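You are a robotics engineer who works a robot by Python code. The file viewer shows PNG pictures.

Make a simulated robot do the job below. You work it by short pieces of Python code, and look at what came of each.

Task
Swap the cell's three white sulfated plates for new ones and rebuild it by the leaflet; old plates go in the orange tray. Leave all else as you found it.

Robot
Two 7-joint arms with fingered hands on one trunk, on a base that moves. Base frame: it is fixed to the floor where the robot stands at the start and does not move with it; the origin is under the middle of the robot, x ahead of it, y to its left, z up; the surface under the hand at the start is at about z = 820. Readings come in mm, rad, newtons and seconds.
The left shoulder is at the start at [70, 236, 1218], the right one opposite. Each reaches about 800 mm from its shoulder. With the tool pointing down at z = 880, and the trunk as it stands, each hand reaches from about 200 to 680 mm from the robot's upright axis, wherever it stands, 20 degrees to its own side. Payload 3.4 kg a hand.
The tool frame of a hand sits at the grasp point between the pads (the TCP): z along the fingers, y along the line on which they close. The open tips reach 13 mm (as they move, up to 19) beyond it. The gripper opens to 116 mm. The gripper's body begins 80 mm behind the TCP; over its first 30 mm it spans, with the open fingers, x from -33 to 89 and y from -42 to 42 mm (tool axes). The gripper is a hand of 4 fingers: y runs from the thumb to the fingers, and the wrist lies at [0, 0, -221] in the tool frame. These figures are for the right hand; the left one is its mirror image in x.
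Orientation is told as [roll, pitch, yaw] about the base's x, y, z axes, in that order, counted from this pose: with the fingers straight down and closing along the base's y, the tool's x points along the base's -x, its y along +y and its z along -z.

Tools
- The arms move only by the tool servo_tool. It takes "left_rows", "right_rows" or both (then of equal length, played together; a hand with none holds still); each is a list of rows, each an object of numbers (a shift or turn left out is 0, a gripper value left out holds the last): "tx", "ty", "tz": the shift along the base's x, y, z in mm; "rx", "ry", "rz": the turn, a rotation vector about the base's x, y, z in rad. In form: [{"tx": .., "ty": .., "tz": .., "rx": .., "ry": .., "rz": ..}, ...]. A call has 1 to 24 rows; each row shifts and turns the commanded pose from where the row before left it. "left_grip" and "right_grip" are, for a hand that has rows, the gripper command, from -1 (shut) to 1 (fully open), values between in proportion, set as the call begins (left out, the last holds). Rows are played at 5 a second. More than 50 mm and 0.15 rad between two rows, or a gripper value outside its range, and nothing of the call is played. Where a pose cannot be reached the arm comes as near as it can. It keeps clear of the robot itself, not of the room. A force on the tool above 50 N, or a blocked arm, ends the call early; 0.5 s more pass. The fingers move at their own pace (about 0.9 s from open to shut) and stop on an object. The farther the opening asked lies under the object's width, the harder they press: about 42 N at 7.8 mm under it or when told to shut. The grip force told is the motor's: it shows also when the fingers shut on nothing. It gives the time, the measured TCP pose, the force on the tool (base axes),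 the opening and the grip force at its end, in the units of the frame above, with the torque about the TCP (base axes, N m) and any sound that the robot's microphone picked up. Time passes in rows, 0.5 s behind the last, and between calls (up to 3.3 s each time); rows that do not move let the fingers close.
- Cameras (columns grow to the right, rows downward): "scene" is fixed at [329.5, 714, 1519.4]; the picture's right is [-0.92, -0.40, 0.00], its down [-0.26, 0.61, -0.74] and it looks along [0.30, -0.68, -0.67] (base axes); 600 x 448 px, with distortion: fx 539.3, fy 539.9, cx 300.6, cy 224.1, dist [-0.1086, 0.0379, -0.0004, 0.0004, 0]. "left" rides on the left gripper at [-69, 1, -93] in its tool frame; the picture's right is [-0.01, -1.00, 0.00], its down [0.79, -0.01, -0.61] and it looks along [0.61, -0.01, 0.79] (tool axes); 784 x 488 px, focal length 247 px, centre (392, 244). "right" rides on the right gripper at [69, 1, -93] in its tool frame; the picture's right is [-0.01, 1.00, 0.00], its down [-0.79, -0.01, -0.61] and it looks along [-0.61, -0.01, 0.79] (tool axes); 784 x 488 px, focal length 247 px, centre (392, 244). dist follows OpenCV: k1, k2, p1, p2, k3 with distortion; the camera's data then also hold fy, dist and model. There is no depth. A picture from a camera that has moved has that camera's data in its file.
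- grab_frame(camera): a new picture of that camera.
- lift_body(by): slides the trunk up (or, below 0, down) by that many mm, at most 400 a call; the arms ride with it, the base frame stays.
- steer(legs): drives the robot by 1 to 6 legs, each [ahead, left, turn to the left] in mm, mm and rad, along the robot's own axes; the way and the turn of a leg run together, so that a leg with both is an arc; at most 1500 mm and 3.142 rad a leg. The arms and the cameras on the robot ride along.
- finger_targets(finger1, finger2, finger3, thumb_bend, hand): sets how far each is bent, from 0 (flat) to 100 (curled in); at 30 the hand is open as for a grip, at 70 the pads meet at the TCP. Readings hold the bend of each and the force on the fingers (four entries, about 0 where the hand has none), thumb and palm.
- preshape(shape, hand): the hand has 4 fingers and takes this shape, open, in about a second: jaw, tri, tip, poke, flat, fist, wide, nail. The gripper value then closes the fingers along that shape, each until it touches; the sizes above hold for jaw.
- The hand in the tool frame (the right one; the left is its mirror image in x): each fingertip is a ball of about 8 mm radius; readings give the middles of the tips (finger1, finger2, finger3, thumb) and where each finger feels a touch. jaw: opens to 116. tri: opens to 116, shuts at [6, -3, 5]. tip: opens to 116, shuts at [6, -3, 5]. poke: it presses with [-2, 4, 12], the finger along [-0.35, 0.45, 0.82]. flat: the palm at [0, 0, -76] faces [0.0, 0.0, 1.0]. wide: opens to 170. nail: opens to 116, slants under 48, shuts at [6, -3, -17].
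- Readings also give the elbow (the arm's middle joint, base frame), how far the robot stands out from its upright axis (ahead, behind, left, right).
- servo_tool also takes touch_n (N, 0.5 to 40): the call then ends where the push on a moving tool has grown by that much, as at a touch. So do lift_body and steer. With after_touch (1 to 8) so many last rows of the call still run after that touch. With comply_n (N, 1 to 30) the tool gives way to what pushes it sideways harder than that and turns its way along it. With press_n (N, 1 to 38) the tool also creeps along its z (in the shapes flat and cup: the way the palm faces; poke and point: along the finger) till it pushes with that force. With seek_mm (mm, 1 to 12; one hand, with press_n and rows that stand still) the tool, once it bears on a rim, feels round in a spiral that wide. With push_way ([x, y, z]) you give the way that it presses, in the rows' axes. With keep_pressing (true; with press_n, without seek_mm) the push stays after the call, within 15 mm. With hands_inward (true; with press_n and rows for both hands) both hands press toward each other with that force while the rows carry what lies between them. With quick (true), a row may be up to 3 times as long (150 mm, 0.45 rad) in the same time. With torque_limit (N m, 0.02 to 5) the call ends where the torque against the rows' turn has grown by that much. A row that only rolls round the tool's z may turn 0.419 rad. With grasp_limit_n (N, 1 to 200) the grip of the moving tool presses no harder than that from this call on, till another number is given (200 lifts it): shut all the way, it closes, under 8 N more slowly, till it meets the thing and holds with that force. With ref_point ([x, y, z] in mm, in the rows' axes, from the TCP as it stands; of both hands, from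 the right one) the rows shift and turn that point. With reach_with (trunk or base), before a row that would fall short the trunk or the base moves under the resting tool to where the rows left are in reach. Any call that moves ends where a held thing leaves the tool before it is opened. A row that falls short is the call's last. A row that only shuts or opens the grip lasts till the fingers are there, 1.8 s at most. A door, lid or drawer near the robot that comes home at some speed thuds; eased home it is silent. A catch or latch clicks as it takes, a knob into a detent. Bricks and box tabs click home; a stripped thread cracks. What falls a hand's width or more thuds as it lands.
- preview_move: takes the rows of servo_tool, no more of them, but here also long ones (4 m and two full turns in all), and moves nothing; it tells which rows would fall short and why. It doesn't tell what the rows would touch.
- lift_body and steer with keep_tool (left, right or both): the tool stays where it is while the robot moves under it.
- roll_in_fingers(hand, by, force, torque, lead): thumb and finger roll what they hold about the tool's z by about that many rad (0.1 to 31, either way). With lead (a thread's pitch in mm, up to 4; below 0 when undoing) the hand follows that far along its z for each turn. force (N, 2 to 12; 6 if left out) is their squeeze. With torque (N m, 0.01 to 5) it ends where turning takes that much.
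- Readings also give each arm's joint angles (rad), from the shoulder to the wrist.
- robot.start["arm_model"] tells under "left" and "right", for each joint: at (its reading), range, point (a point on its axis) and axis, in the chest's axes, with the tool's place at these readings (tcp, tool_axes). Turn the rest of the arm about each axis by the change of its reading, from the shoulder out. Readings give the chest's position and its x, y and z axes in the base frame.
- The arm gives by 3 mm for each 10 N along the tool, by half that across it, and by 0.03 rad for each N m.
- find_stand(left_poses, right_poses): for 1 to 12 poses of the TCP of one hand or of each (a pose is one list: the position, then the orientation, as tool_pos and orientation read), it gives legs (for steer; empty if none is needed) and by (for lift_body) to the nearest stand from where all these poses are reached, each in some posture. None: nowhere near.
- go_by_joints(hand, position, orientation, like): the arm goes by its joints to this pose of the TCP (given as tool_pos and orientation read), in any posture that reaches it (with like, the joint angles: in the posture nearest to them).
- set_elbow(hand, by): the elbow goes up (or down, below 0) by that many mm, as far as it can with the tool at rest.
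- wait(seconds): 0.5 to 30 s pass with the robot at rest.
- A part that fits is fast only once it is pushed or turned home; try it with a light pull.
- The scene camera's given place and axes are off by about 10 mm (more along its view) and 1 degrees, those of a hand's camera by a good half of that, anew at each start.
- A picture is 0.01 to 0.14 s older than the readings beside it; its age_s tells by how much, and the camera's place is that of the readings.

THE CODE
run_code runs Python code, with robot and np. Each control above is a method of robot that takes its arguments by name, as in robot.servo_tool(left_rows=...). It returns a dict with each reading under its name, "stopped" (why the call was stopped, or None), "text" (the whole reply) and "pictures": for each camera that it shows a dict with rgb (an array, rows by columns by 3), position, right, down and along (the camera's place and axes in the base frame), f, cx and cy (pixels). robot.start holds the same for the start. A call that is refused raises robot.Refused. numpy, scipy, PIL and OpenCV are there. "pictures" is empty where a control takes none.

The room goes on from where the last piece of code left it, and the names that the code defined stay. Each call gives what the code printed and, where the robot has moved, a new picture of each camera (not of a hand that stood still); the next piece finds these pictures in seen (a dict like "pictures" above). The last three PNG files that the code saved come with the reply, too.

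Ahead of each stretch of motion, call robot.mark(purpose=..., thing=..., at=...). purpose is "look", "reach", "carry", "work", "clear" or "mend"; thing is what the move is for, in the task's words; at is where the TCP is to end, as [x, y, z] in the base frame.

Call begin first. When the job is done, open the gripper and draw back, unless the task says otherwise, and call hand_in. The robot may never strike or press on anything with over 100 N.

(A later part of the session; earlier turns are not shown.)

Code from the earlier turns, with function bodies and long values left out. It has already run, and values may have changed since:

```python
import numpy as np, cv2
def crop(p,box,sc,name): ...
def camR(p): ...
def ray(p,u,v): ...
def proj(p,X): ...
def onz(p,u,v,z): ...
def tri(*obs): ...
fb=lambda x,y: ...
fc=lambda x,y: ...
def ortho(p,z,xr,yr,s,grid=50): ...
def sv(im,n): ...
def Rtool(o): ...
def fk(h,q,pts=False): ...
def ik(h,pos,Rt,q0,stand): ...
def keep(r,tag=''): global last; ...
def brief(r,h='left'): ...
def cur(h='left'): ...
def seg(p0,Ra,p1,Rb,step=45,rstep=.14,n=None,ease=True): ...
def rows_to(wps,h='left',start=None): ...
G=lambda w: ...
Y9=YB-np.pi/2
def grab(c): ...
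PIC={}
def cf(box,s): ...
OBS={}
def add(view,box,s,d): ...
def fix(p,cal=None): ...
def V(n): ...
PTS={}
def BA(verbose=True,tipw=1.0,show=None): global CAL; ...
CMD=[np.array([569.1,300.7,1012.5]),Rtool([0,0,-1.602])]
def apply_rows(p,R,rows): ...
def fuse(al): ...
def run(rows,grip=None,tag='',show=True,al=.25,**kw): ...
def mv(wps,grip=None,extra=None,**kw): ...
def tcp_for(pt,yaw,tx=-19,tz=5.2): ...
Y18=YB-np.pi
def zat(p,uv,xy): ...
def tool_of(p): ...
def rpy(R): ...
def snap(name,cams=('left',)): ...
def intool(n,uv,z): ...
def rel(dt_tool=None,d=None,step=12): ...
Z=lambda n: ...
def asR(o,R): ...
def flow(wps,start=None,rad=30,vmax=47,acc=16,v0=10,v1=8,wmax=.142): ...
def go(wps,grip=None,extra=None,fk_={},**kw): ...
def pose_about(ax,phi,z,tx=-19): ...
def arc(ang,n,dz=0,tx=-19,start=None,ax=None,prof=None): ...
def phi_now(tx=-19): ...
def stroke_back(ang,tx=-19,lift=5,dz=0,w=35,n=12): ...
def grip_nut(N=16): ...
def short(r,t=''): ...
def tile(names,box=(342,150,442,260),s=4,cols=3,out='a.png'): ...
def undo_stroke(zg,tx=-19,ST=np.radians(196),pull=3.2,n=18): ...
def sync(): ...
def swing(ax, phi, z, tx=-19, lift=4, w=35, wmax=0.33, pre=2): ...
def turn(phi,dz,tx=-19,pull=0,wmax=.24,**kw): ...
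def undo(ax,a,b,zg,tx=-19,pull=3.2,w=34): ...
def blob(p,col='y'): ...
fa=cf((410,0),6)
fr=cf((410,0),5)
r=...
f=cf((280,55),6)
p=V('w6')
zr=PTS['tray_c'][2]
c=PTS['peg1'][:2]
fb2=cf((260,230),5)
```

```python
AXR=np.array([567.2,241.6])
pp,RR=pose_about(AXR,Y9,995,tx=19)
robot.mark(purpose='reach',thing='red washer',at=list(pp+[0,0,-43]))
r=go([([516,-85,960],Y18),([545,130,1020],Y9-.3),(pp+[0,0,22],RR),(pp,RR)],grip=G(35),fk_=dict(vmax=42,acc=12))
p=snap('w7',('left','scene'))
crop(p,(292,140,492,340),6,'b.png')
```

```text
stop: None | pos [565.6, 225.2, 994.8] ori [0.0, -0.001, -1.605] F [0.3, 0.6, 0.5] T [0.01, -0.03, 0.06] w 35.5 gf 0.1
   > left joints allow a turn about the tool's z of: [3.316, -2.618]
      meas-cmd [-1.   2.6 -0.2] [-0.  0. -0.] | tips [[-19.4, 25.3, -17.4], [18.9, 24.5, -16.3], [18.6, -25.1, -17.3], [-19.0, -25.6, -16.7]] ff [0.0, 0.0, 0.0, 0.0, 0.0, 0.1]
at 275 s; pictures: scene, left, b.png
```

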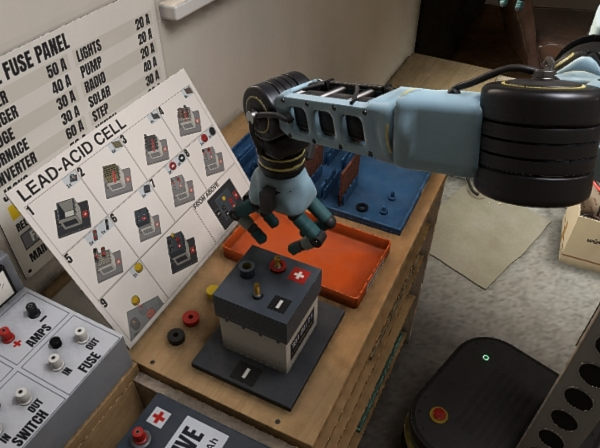

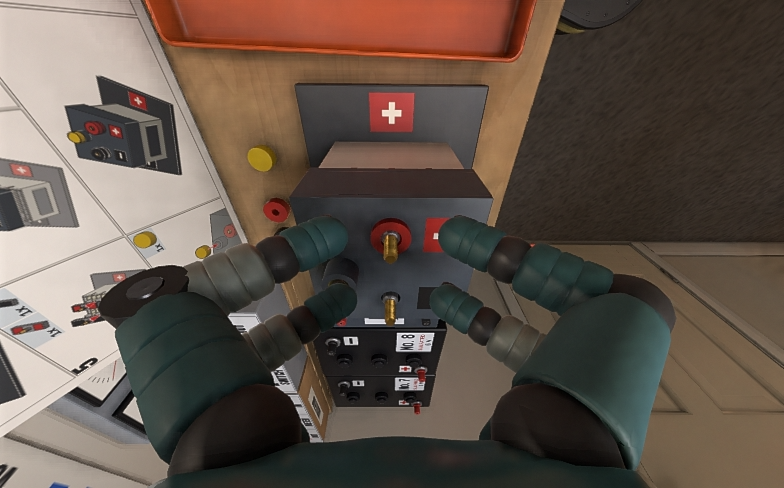

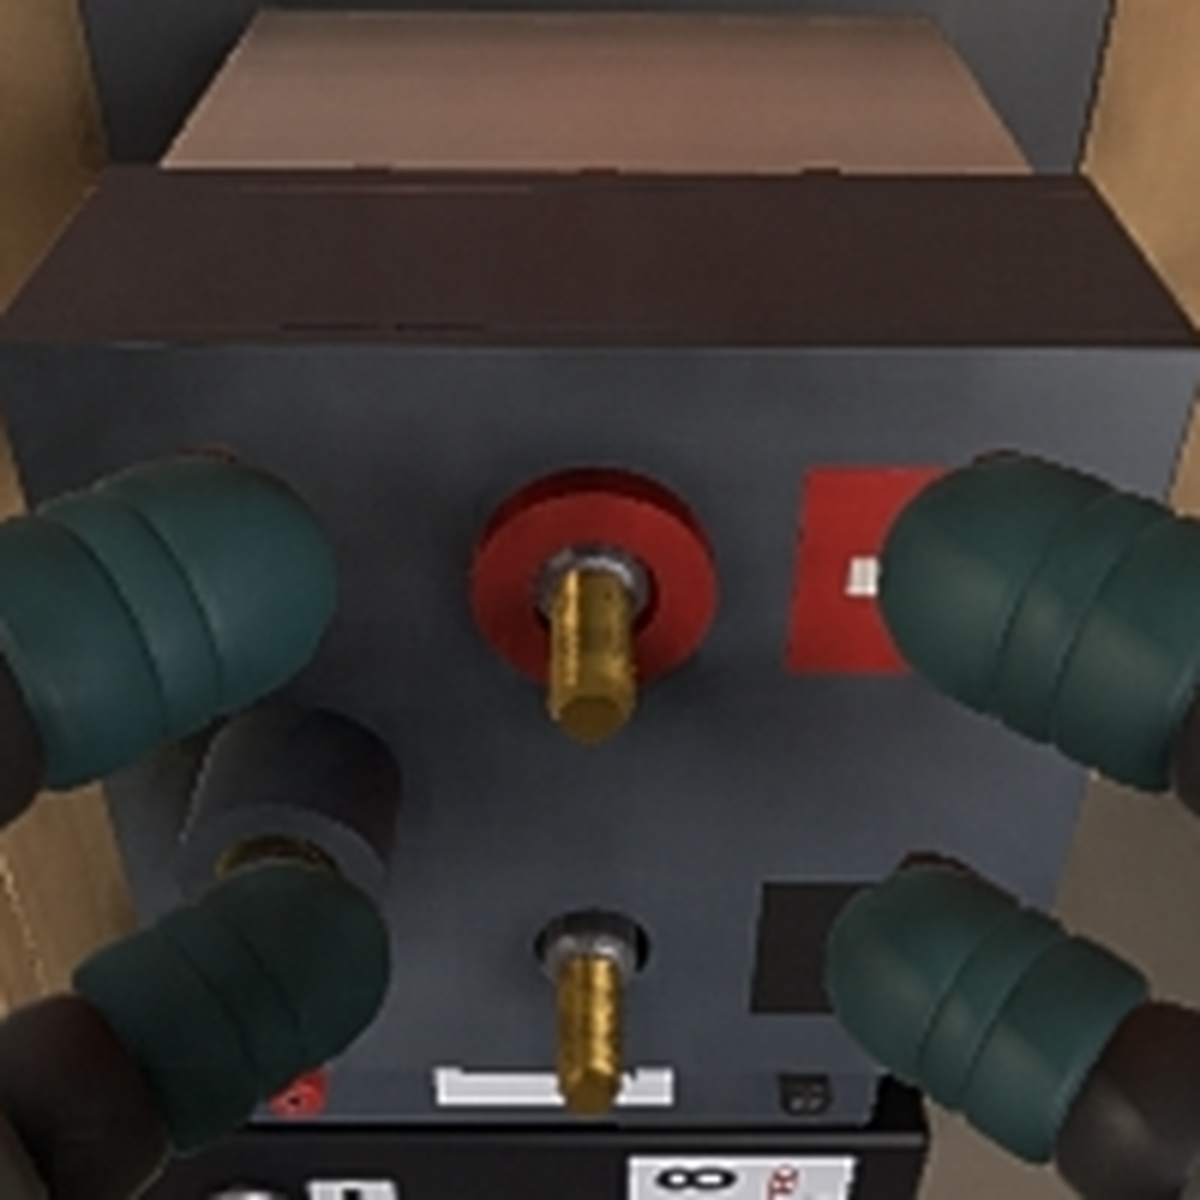

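```python
f=cf((292,140),6)
add('w7',(292,140),6,{'rpost':(591,718),'bpost':(587,1098),'pl_c4':(806,467),'pl_c3':(786,672),'mi_c4':(765,883)})
BA(show=('bpost','rpost','mi_c4','pl_c3','pl_c4'))
for z in (963,964,965): print(z,intool('w7',f(594,590),z))
X,T=intool('w7',f(594,590),964)
r=mv([rel([T[0]-19,T[1],12],step=12),rel([T[0]-19,T[1],36],step=9),rel([T[0]-19,T[1],50],step=2)],touch_n=2.5)
p=snap('w8'); crop(p,(312,200,472,360),6,'a.png')
```

```text
CAL [ 0.05 -4.43 -1.45] [ 0.32  0.04 -0.4 ] sd [0.28 0.3  0.42] [0.1  0.11 0.12]
[('drive', 'cap', array([ 1. , -0.3])), ('c1', '[-19, 33.8, 5.3]', array([ 0.4, -1.3])), ('c1', '[-19, -33.8, 5.3]', array([ 0.5, -1.7])), ('c1', '[19, 33.8, 5.3]', array([0.6, 0.4])), ('c1', '[19, -33.8, 5.3]', array([-0.4,  0.3])), ('c2', '[-19, 20, 5.3]', array([ 0.5, -1.9])), ('c2', '[-19, -20, 5.3]', array([-0.5, -2.2])), ('c2', '[19, 19.3, 5.3]', array([0.7, 1.5])), ('c2', '[19, -20, 5.3]', array([0.6, 1.1])), ('c3', '[-19, 27.1, 5.2]', array([-0.4, -0.5])), ('c3', '[-19, -27.1, 5.2]', array([ 1. , -0.5])), ('c3', '[19, 27.1, 5.2]', array([-0.3,  1.4])), ('c3', '[19, -27.1, 5.2]', array([1.3, 1.3]))]
bpost [569.2 301.9 981.8] [0.2 0.3 0.6]
mi_c4 [547.5 290.  960. ] [0.2 0.2 0.6]
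pl_c3 [546.1 255.9 960.6] [0.2 0.2 0.6]
pl_c4 [545.2 230.1 960.5] [0.2 0.2 0.6]
rpost [566.6 242.  983.7] [0.2 0.2 0.6]
963 (array([565.88, 242.87, 963.  ]), array([16.65,  1.32, 31.18]))
964 (array([565.85, 242.13, 964.  ]), array([15.92,  1.32, 30.18]))
965 (array([565.82, 241.4 , 965.  ]), array([15.19,  1.31, 29.18]))
stop: stopped in row 11 (left hand): the force on the tool changed by as much as was asked; the commanded pose now lies on the row's line, as far along as the tool got | pos [567.8, 221.7, 952.8] ori [0.0, -0.001, -1.607] F [-0.4, 0.2, 0.1] T [0.0, -0.03, 0.0] w 34.9 gf 0.0
   > left joints allow a turn about the tool's z of: [3.316, -2.618]
   > stopped in row 11 (left hand): the force on the tool changed by as much as was asked; the commanded pose now lies on the row's line, as far along as the tool got
      meas-cmd [0.3 1.6 7.8] [-0.  0. -0.] | tips [[-19.4, 25.3, -17.4], [18.9, 25.0, -17.4], [18.6, -25.1, -17.3], [-19.0, -25.6, -16.7]] ff [0.0, 0.1, 0.0, 0.0, 0.0, 0.0]
at 278 s; pictures: scene, left, a.png
```

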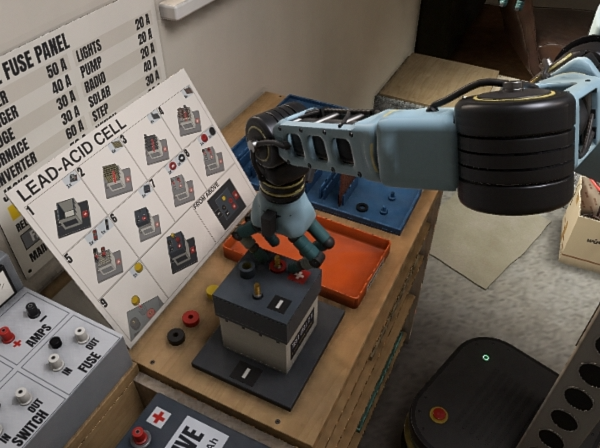

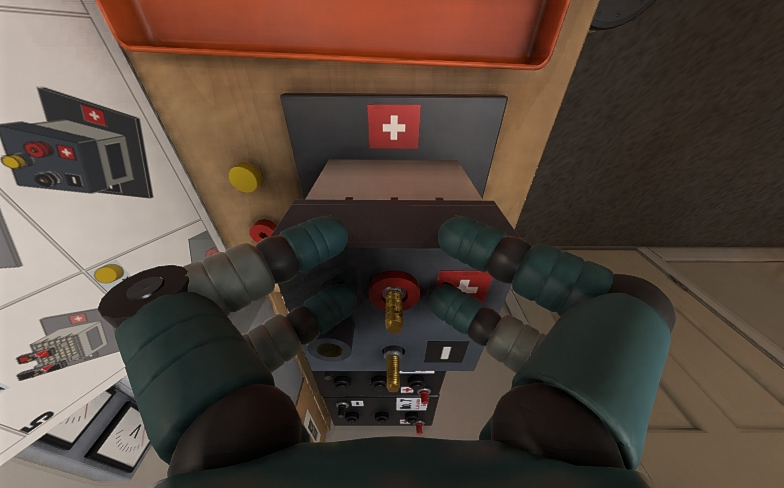

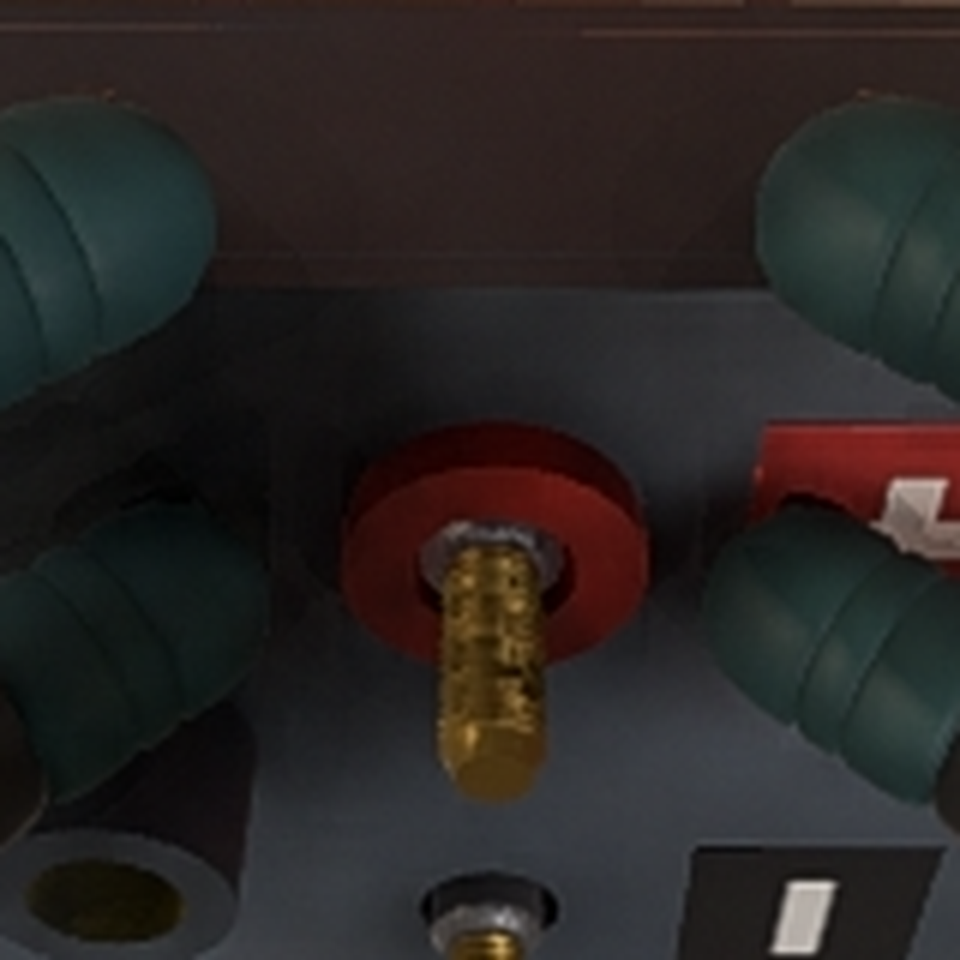

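```python
f=cf((312,200),6)
print(intool('w8',f(496,570),964.5))
add('n1',(292,90),6,{'neck':(190,444)}); add('w8',(312,200),6,{'neck':(105,902),'rpost':(492,778),'pl_c4':(768,423),'mi_c4':(694,847)}); add('w1',(292,100),6,{'neck':(133,147)})
BA(verbose=False); print(PTS['neck'])
r=run(Z(2),press_n=3,show=False)
r=run(Z(9),grip=-1,grasp_limit_n=5,press_n=3)
print(r['left_touch']); snap('w9')
NECK=PTS['neck'].copy()
robot.mark(purpose='carry',thing='red washer (onto the vent neck, to grip it by its rim)',at=[607,252,967])
r=mv([rel(d=[0,0,8],step=4),rel(d=[0,0,30],step=8)],touch_n=5)
print(r['left_touch'])
p=snap('w10')
tile(['w9','w10'],box=(332,220,452,350),s=5.5,cols=2)
```

```text
(array([566.5 , 242.13, 964.5 ]), array([ 20.26,  -0.59, -10.93]))
[601.38 270.3  976.34]
stop: None | pos [566.0, 220.6, 952.3] ori [0.002, 0.004, -1.608] F [0.4, -0.4, 3.6] T [0.1, -0.01, -0.03] w 3.0 gf 4.4
   > left joints allow a turn about the tool's z of: [3.316, -2.618]
      meas-cmd [-2.2 -0.7  0. ] [ 0. -0. -0.] | tips [[-19.6, 6.6, -18.1], [18.6, 15.0, -18.7], [18.8, -15.4, -19.4], [-19.6, -4.9, -17.9]] ff [0.0, 3.8, 3.3, 0.1, 0.0, 0.1]
[None, [21.8, 11.5, -12.0], [20.6, -12.2, -11.6], None]
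stop: None | pos [567.8, 220.4, 980.3] ori [0.003, 0.001, -1.606] F [0.6, -0.5, -0.3] T [0.03, 0.04, 0.0] w 2.7 gf 5.2
   > left joints allow a turn about the tool's z of: [3.316, -2.618]
      meas-cmd [ 1.8 -0.2 -2. ] [-0. -0.  0.] | tips [[-19.6, 6.6, -18.1], [18.5, 14.9, -18.3], [18.9, -15.3, -18.1], [-19.6, -4.9, -17.9]] ff [0.0, 2.3, 2.3, 0.1, 0.0, 0.0]
[None, [21.3, 13.3, -10.2], [21.5, -12.1, -9.9], None]
at 284 s; pictures: scene, left, a.png
```

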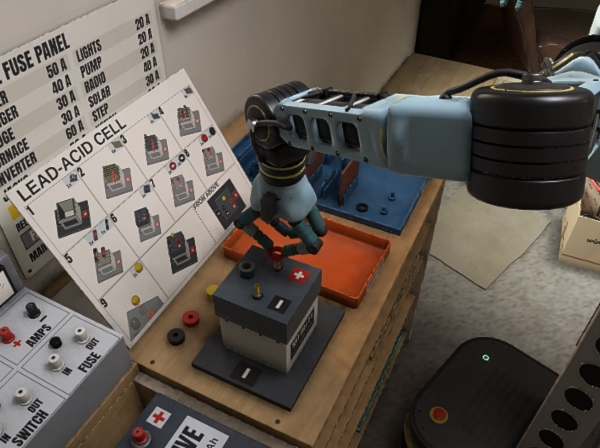

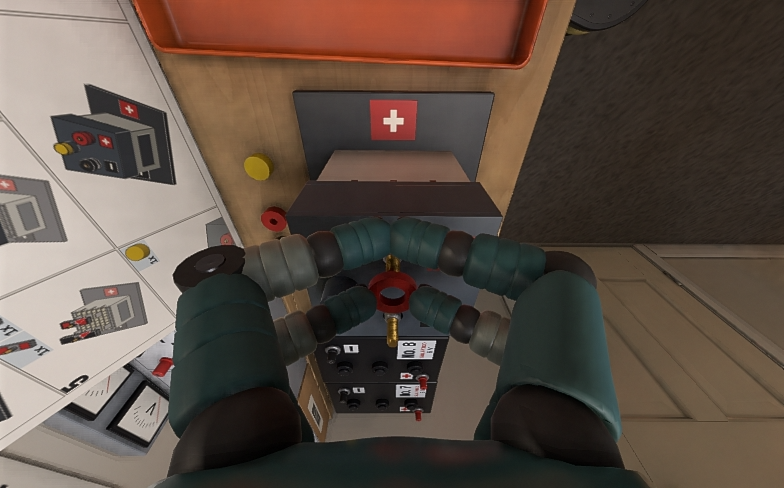

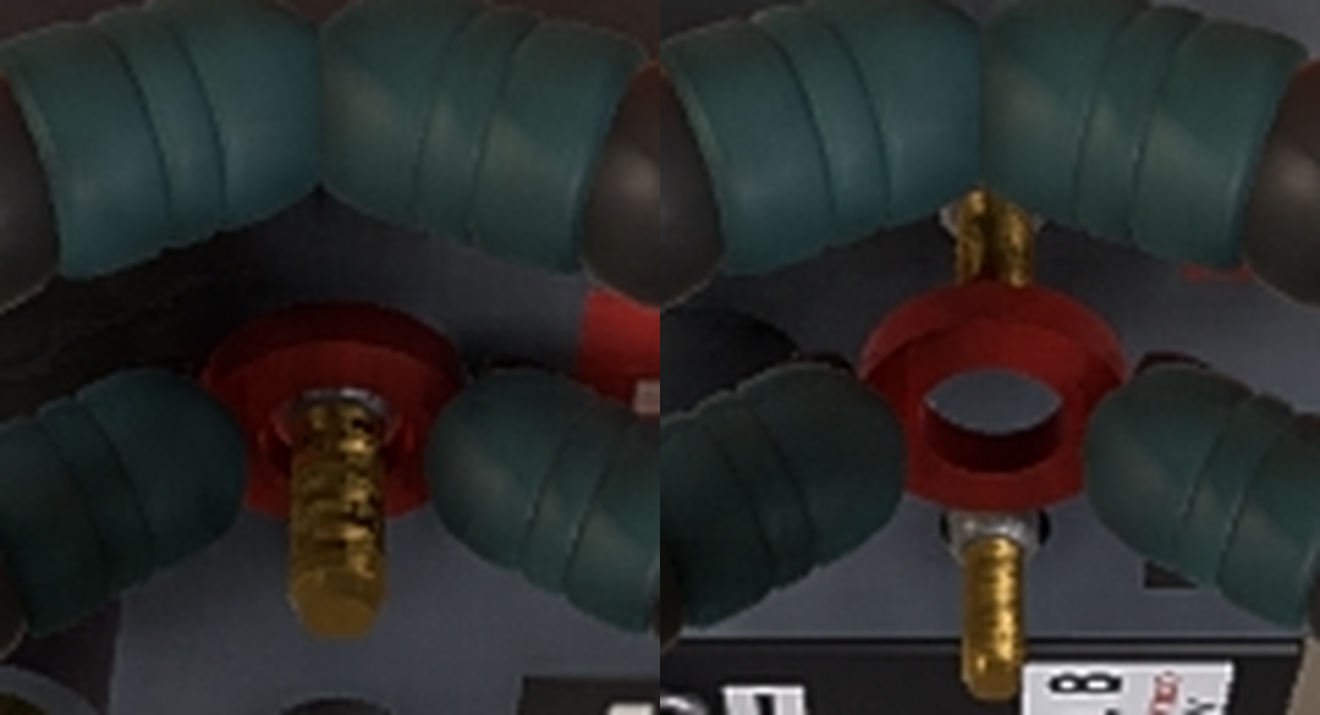

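```python
Y75=np.radians(-76)
X,T=intool('w10',cf((332,220),5.5)(994-660,420),PIC['w10']['tp'][2]+11); print(T)
WO=np.array([T[0],T[1],0])
t=np.r_[NECK[:2],0]-Rtool([0,0,Y75])@WO
fuse(.5)
r=go([(CMD[0]+[0,0,1.5],None),([t[0],t[1],982],Y75),([t[0],t[1],975],Y75)],fk_=dict(vmax=14,acc=5,v0=4,v1=3,rad=4))
p=snap('w11'); crop(p,(332,220,452,350),8,'a.png')
```

```text
[ 21.18   0.35 -10.98]
stop: None | pos [606.9, 249.5, 974.7] ori [-0.007, -0.002, -1.32] F [-0.2, -0.5, -0.1] T [-0.01, -0.01, -0.01] w 2.7 gf 4.9
   > left joints allow a turn about the tool's z of: [3.491, -2.443]
      meas-cmd [ 0.7 -0.2 -0.3] [-0.    0.01  0.01] | tips [[-19.6, 6.6, -18.1], [18.5, 14.9, -18.3], [18.9, -15.3, -18.1], [-19.6, -4.9, -17.9]] ff [0.1, 2.4, 2.4, 0.0, 0.1, 0.0]
at 285 s; pictures: scene, left, a.png
```

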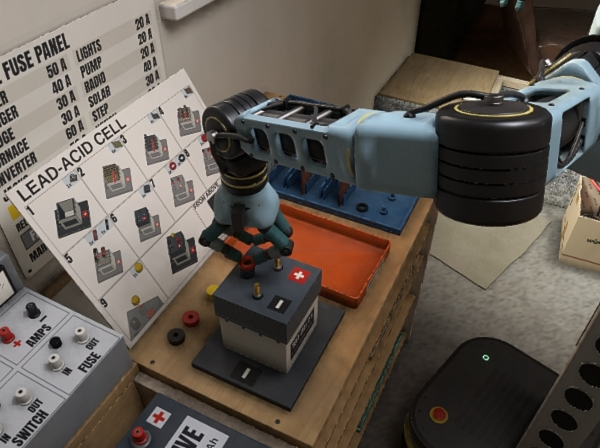

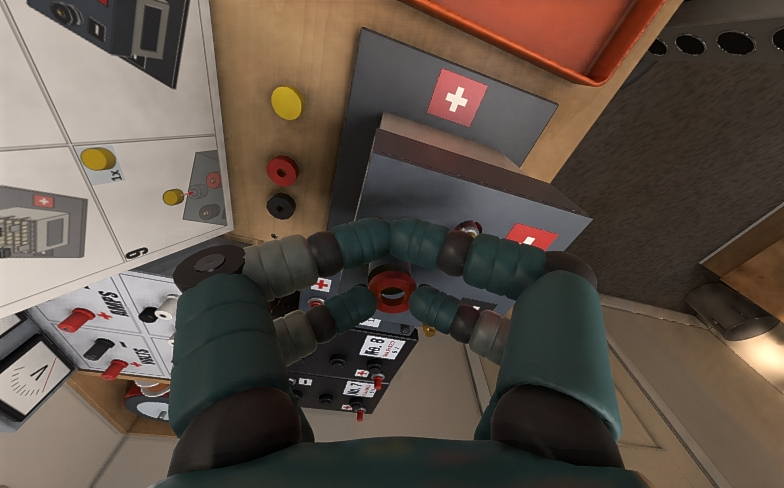

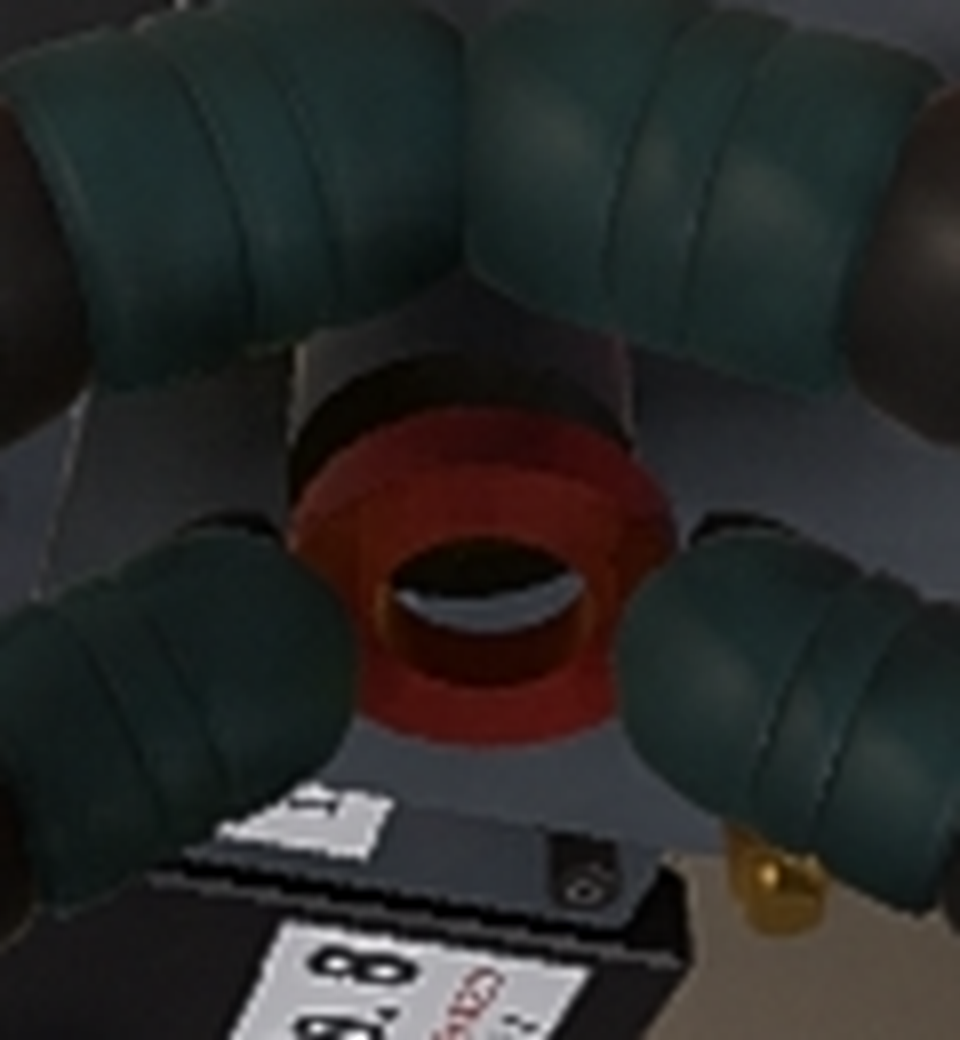

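```python
f=cf((332,220),8)
X,T=intool('w11',f(465,351),976); print(T)
d=np.array([T[0]+11.5-WO[0],T[1]-WO[1],0]); print(d); d[0]=np.clip(d[0],-1.2,1.2)
r=mv([rel([d[0],d[1],2],step=2),rel([d[0],d[1],9],step=1.2)],touch_n=1.5)
snap('w12')
z_on=last['left_tool_pos'][2]
r=run(Z(3)+[{'tz':-2.},{'tz':-2.},{'tz':float(961.3-CMD[0][2]+4)}],grip=G(32))
snap('w13')
tile(['w12','w13'],box=(332,220,452,350),s=5.5,cols=2)
```

```text
[ 8.67  1.66 -1.04]
[-1.01  1.31  0.  ]
stop: stopped in row 7 (left hand): the force on the tool changed by as much as was asked; the commanded pose now lies on the row's line, as far along as the tool got | pos [607.8, 249.7, 967.5] ori [-0.007, -0.002, -1.32] F [-0.1, 0.5, -0.1] T [-0.03, 0.03, 0.02] w 2.7 gf 4.5
   > left joints allow a turn about the tool's z of: [3.491, -2.443]
   > stopped in row 7 (left hand): the force on the tool changed by as much as was asked; the commanded pose now lies on the row's line, as far along as the tool got
      meas-cmd [-0.1  0.8  1.6] [-0.    0.01  0.01] | tips [[-19.6, 6.6, -18.1], [19.2, 15.1, -18.7], [18.9, -15.3, -18.1], [-19.6, -4.9, -17.9]] ff [0.0, 2.7, 2.3, 0.0, 0.1, 0.0]
stop: None | pos [607.9, 249.9, 962.6] ori [-0.005, -0.002, -1.32] F [0.6, 0.5, 0.2] T [0.01, 0.0, -0.01] w 31.8 gf 0.0
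   > left joints allow a turn about the tool's z of: [3.491, -2.443]
      meas-cmd [0.1 0.2 1.3] [ 0. -0.  0.] | tips [[-18.0, 23.8, -17.2], [18.7, 24.1, -17.9], [19.1, -24.2, -17.9], [-18.7, -23.3, -17.3]] ff [0.0, 0.0, 0.1, 0.0, 0.0, 0.1]
at 290 s; pictures: scene, left, a.png
```

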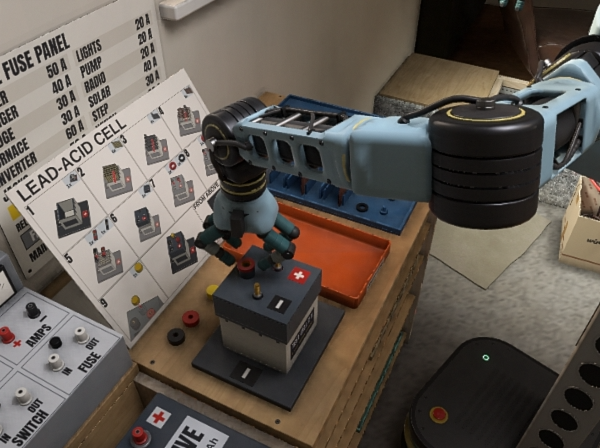

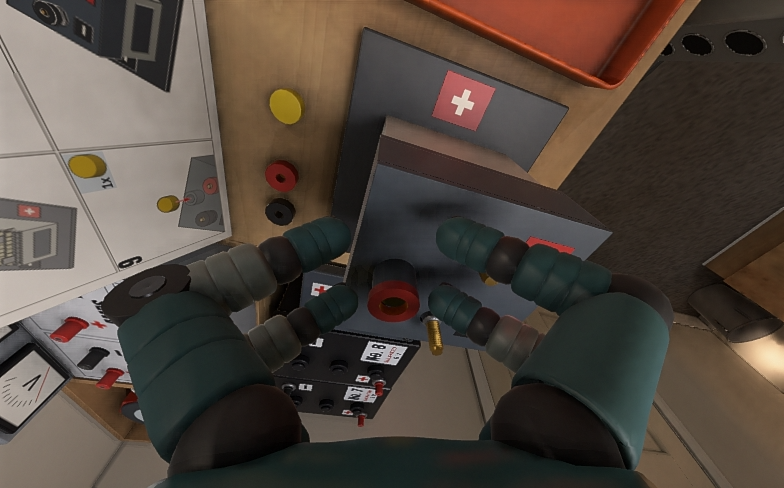

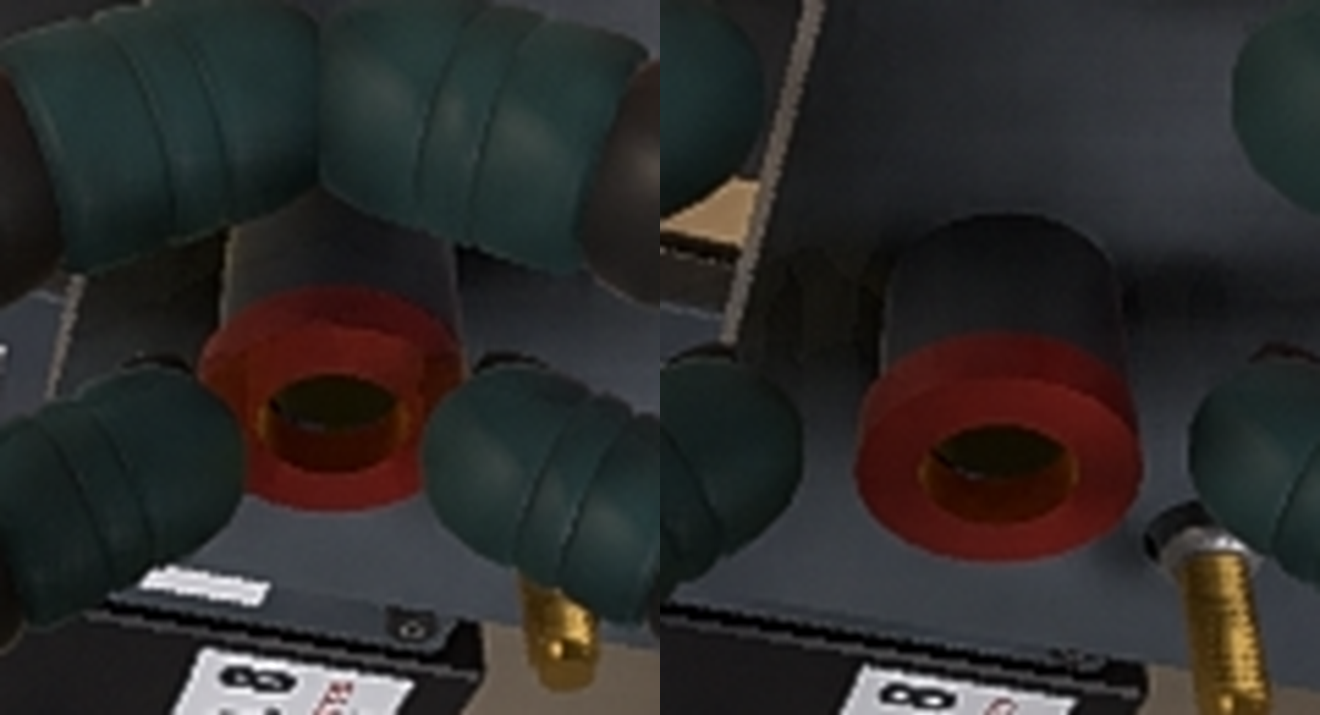

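```python
f=cf((332,220),5.5)
for z in (978,979,980): print(z,intool('w13',f(999-660,472),z),np.linalg.norm(onz(V('w13'),*f(857-660,465),z)-onz(V('w13'),*f(1142-660,465),z)))
X,T=intool('w13',f(999-660,472),979)
r=mv([rel([T[0]-19,T[1],3.9],step=2)])
r=run(Z(7),grip=-1,grasp_limit_n=7); print(r['left_touch']); snap('w14')
r=mv([rel(d=[0,0,16],step=5)],touch_n=5); print(r['left_touch']); snap('w15')
tile(['w14','w15'],box=(332,220,452,350),s=5.5,cols=2)
```

```text
978 (array([601.35, 271.85, 978.  ]), array([ 23.02,  -0.09, -15.29])) 24.922203040212132
979 (array([601.67, 270.63, 979.  ]), array([ 21.76,  -0.07, -16.29])) 24.59625041828353
980 (array([602.  , 269.42, 980.  ]), array([ 20.5 ,  -0.06, -17.29])) 24.27029779635482
stop: None | pos [607.6, 251.6, 959.0] ori [-0.007, -0.002, -1.32] F [0.7, -0.1, -0.7] T [0.0, -0.03, 0.02] w 31.8 gf 0.0
   > left joints allow a turn about the tool's z of: [3.491, -2.443]
      meas-cmd [ 0.6 -0.8  1.3] [-0.  0. -0.] | tips [[-18.0, 23.8, -17.2], [18.7, 24.1, -17.9], [19.1, -24.2, -17.9], [-18.7, -23.3, -17.3]] ff [0.1, 0.0, 0.1, 0.0, 0.0, 0.0]
stop: None | pos [607.6, 251.6, 958.9] ori [-0.007, -0.002, -1.32] F [0.1, 0.0, -0.3] T [-0.03, 0.01, 0.0] w 5.4 gf 6.8
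   > left joints allow a turn about the tool's z of: [3.491, -2.443]
      meas-cmd [ 0.4 -0.6  0.9] [-0.  0. -0.] | tips [[-19.8, 6.0, -18.8], [18.8, 17.3, -18.4], [18.9, -18.2, -18.0], [-19.3, -5.1, -18.4]] ff [0.0, 5.4, 5.2, 0.0, 0.0, 0.0]
[None, [20.1, 11.8, -18.2], [20.4, -12.1, -17.7], None]
stop: None | pos [608.1, 252.5, 975.4] ori [-0.005, -0.002, -1.32] F [-0.3, 0.4, 0.0] T [0.04, 0.04, -0.01] w 5.4 gf 6.9
   > left joints allow a turn about the tool's z of: [3.491, -2.443]
      meas-cmd [0.8 0.5 1.1] [ 0. -0.  0.] | tips [[-19.8, 6.0, -18.8], [18.8, 17.3, -18.4], [18.9, -18.2, -18.0], [-19.3, -5.1, -18.4]] ff [0.0, 5.2, 5.2, 0.1, 0.1, 0.0]
[None, [20.2, 12.6, -17.6], [21.1, -10.8, -17.9], None]
at 299 s; pictures: scene, left, a.png
```

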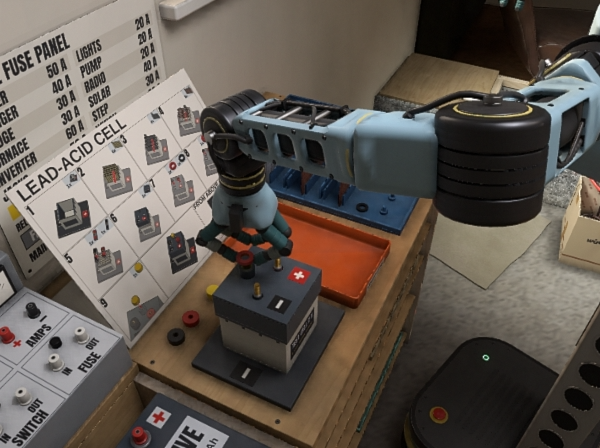

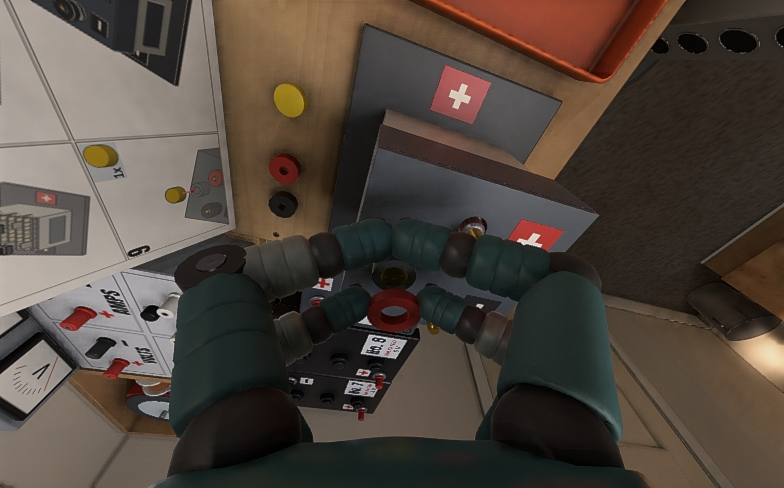

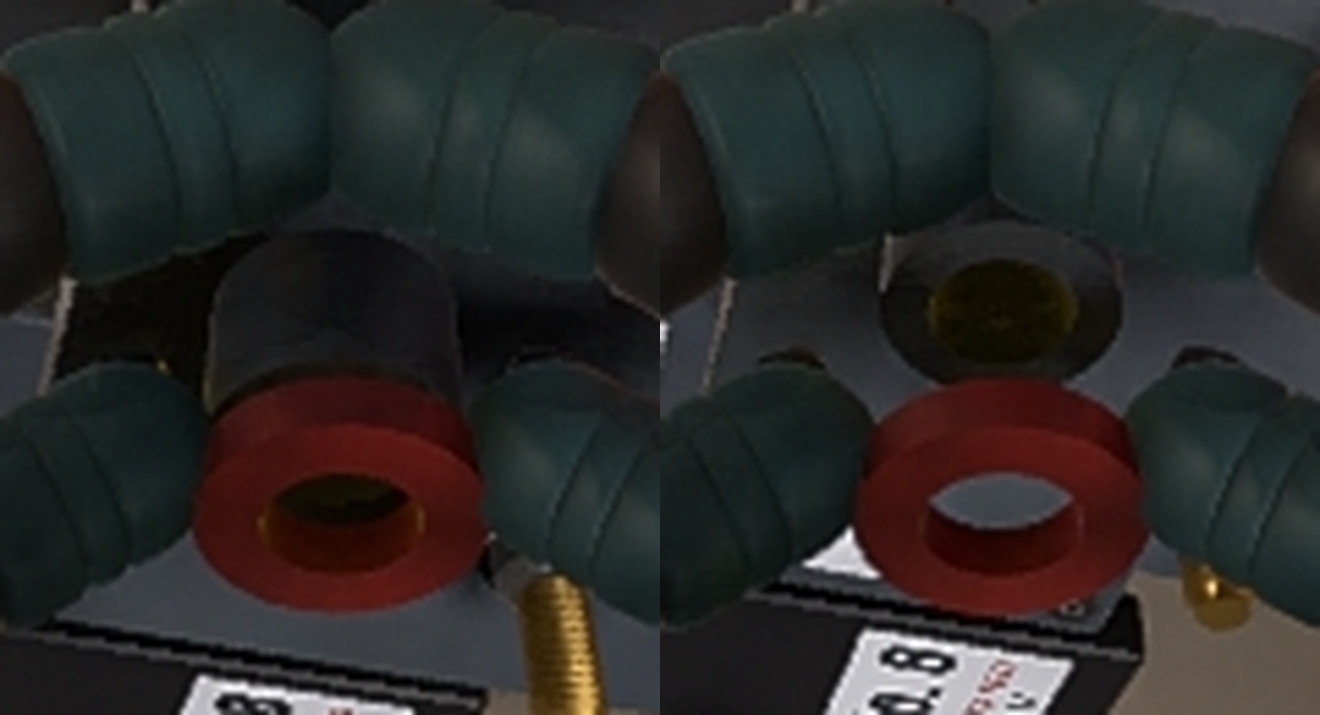

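```python
X,T=intool('w15',f(1000-660,522),PIC['w15']['tp'][2]+20); print(T); WO=np.array([T[0],T[1],0])
YP=np.radians(-102); PEG2=PTS['peg2'].copy()
t=np.r_[PEG2[:2],0]-Rtool([0,0,YP])@WO
robot.mark(purpose='carry',thing='red washer (to its peg)',at=[t[0],t[1],816])
r=go([(CMD[0]+[0,0,25],None),([540,120,1000],Y9),([t[0],-100,955],YP),([t[0],t[1],905],YP),([t[0],t[1],842],YP)],fk_=dict(vmax=40,acc=9,v1=6))
print(r['left_touch'])
p=snap('w16',('left','scene')); crop(p,(312,200,472,360),7,'a.png')
```

```text
[ 23.64  -0.15 -20.08]
stop: None | pos [491.7, -168.8, 842.0] ori [0.002, 0.001, -1.788] F [0.2, -0.9, 0.1] T [-0.02, 0.0, -0.01] w 4.9 gf 7.3
   > left joints allow a turn about the tool's z of: [4.538, -2.094]
      meas-cmd [0.4 0.8 0. ] [ 0.   -0.   -0.01] | tips [[-19.8, 6.0, -18.8], [19.3, 17.9, -17.9], [19.5, -16.8, -18.2], [-19.3, -5.1, -18.4]] ff [0.0, 4.1, 4.2, 0.0, 0.0, 0.0]
[None, [21.6, 12.0, -18.1], [21.7, -11.7, -18.5], None]
at 303 s; pictures: scene, left, a.png
```

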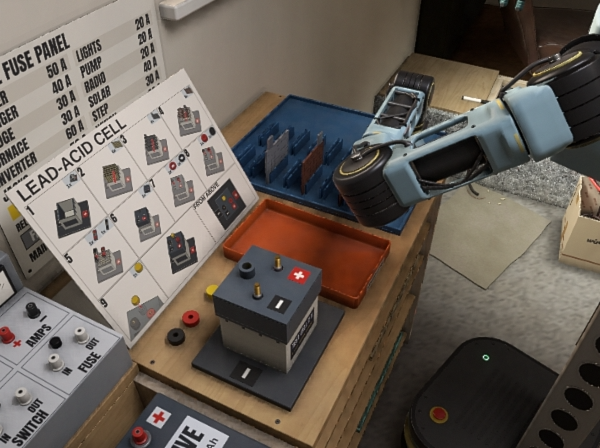

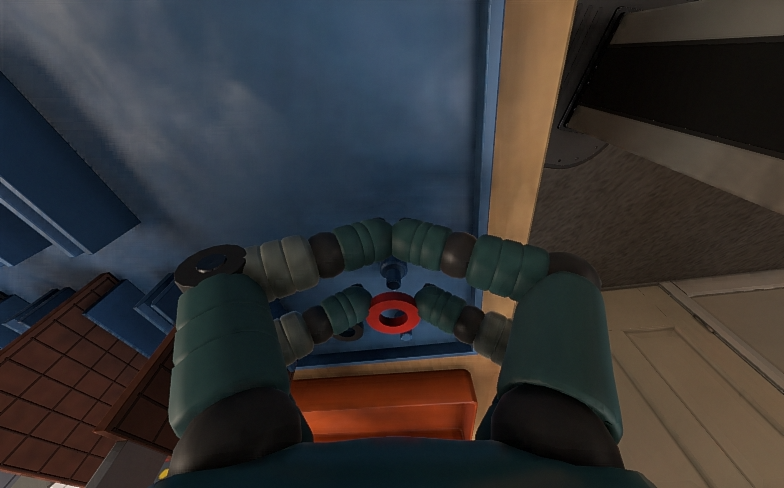

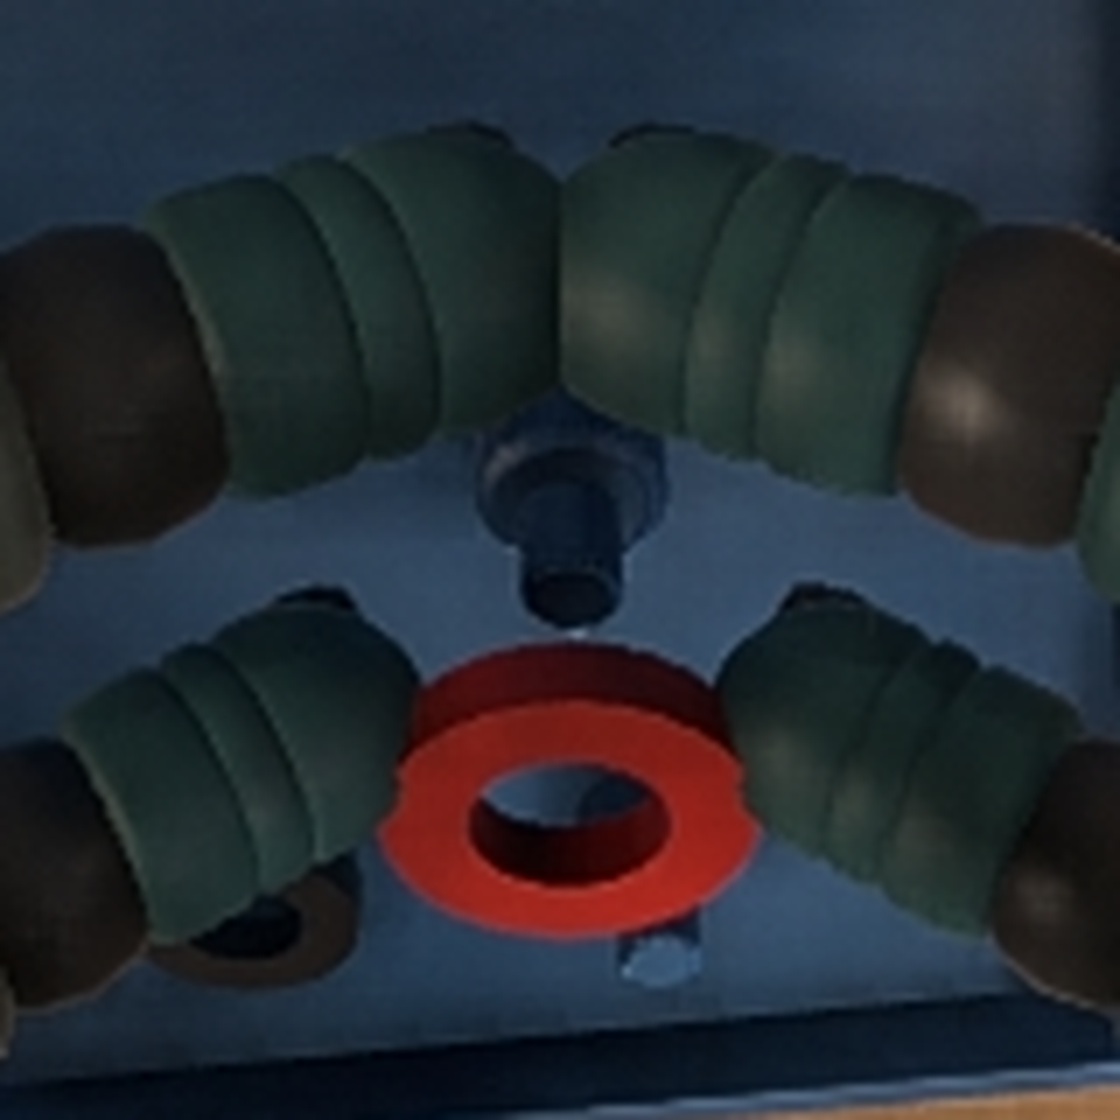

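```python
f=cf((312,200),7)
add('w16',(312,200),7,{'peg2':(571,599),'peg1':(657,962)})
BA(verbose=False); print(PTS['peg1'],PTS['peg2'])
X,Tw=intool('w16',f(570,824),PIC['w16']['tp'][2]+20); X,Tp=intool('w16',f(571,599),PTS['peg2'][2]); print(Tw,Tp)
d=Tp-Tw+[-.3,0,0]
r=mv([rel([d[0],d[1],10],step=5),rel([d[0],d[1],22],step=4),rel([d[0],d[1],29],step=1.5)],touch_n=1.5)
print(r['left_touch'])
p=snap('w17'); crop(p,(312,200,472,360),7,'a.png')
```

```text
[498.38 -96.35 843.12] [ 496.03 -146.07  843.1 ]
[ 25.92   0.02 -19.98] [24.81 -0.15 -0.44]
stop: stopped in row 11 (left hand): the force on the tool changed by as much as was asked; the commanded pose now lies on the row's line, as far along as the tool got | pos [491.0, -169.8, 816.7] ori [0.002, 0.002, -1.788] F [0.9, 0.7, 1.2] T [0.02, -0.01, -0.02] w 5.3 gf 7.5
   > left joints allow a turn about the tool's z of: [4.538, -2.443]
   > stopped in row 11 (left hand): the force on the tool changed by as much as was asked; the commanded pose now lies on the row's line, as far along as the tool got
      meas-cmd [0.1 0.9 3.7] [ 0.   -0.   -0.01] | tips [[-19.8, 6.0, -18.8], [19.3, 17.9, -17.9], [19.7, -17.1, -18.6], [-19.3, -5.1, -18.4]] ff [0.0, 5.3, 5.2, 0.0, 0.0, 0.0]
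[None, [20.3, 12.2, -17.5], [20.0, -12.7, -17.0], None]
at 306 s; pictures: scene, left, a.png
```

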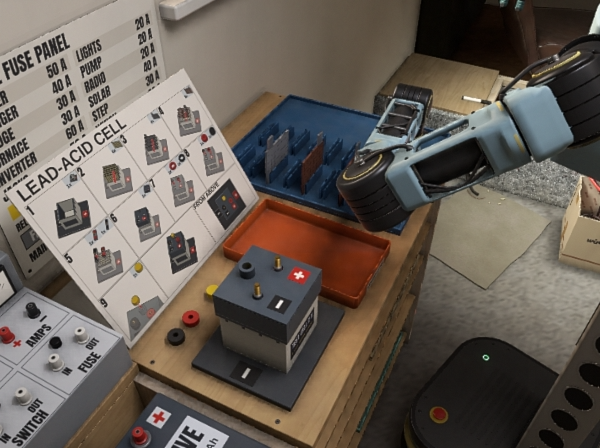

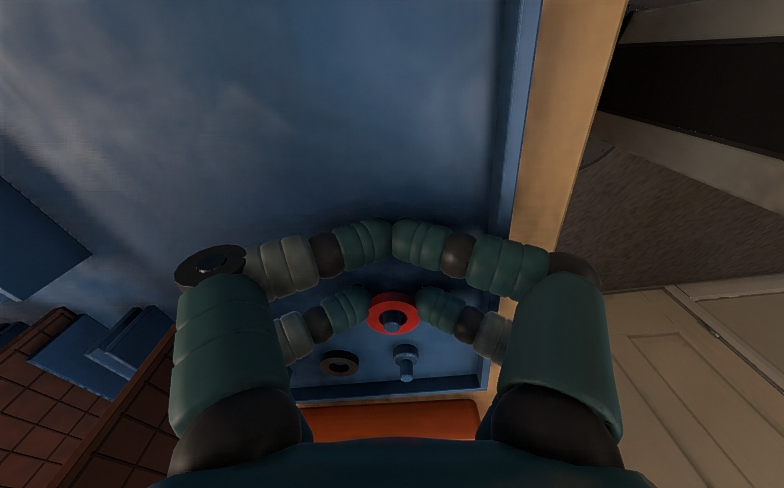

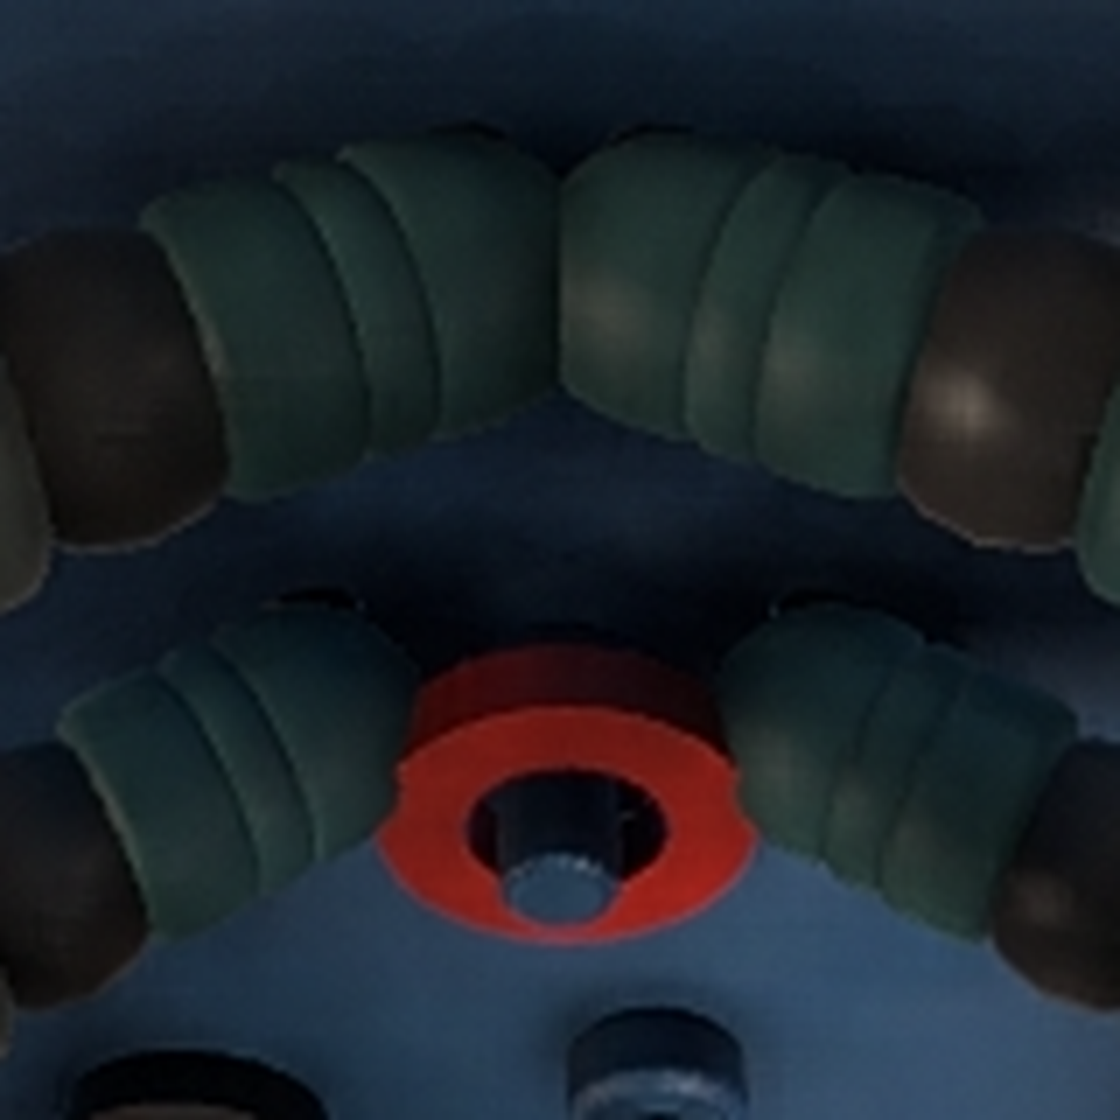

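```python
robot.mark(purpose='clear',thing='red washer',at=list(CMD[0]+[0,0,50]))
r=run(Z(3)+flow([(CMD[0]+[0,0,35],None),([495,-140,960],None)],v1=20),grip=G(32))
snap('w18')
YC=-0.041; YC18=YC-np.pi; YC9=YC-np.pi/2
LIDC=np.array([567.9,271.9])
robot.mark(purpose='reach',thing='lid',at=[568,272,945])
r=go([([530,80,1030],YC18+.6),([LIDC[0],LIDC[1],1030],YC18)],fk_=dict(vmax=44,acc=12,v0=20))
r=keep(robot.preshape(shape='wide',hand='left')); print(r['left_fingertips'])
r=go([([LIDC[0],LIDC[1],990],YC18)],grip=128/85-1,extra=Z(1))
p=snap('l1',('left','scene')); crop(p,(192,20,592,340),3.4,'a.png'); crop(PIC['w18'],(292,150,492,330),5,'b.png')
```

```text
stop: None | pos [494.4, -141.1, 960.6] ori [0.004, 0.001, -1.788] F [-0.1, -0.4, -0.4] T [0.0, 0.0, 0.02] w 33.3 gf 0.0
   > left joints allow a turn about the tool's z of: [4.363, -1.571]
      meas-cmd [-0.6 -1.1  0.6] [-0. -0. -0.] | tips [[-18.8, 23.9, -17.0], [19.4, 24.0, -17.9], [19.3, -24.4, -16.7], [-19.4, -23.7, -16.9]] ff [0.0, 0.0, 0.1, 0.0, 0.1, 0.0]
stop: None | pos [567.6, 272.0, 1029.8] ori [0.001, -0.002, 3.102] F [-0.6, -0.4, -1.6] T [0.02, 0.03, 0.0] w 33.3 gf 0.1
   > left joints allow a turn about the tool's z of: [1.571, -4.363]
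      meas-cmd [-0.3  0.1 -0.2] [-0.  0.  0.] | tips [[-18.8, 23.9, -17.0], [19.4, 24.0, -17.9], [19.3, -24.4, -16.7], [-19.4, -23.7, -16.9]] ff [0.0, 0.0, 0.1, 0.0, 0.0, 0.1]
[[-19.1, 92.7, -11.9], [18.9, 93.1, -12.2], [19.3, -91.9, -11.4], [-18.9, -92.9, -11.9]]
stop: None | pos [567.7, 270.7, 989.6] ori [0.002, -0.002, 3.102] F [0.7, -1.0, -0.6] T [0.01, 0.0, 0.02] w 130.0 gf 0.0
   > left joints allow a turn about the tool's z of: [1.571, -4.363]
      meas-cmd [-0.2 -1.2 -0.4] [-0.  0.  0.] | tips [[-19.0, 69.6, 0.7], [19.0, 70.1, 1.0], [19.4, -68.9, 2.8], [-19.1, -69.5, 1.9]] ff [0.0, 0.0, 0.0, 0.0, 0.1, 0.0]
at 314 s; pictures: scene, left, a.png, b.png
```

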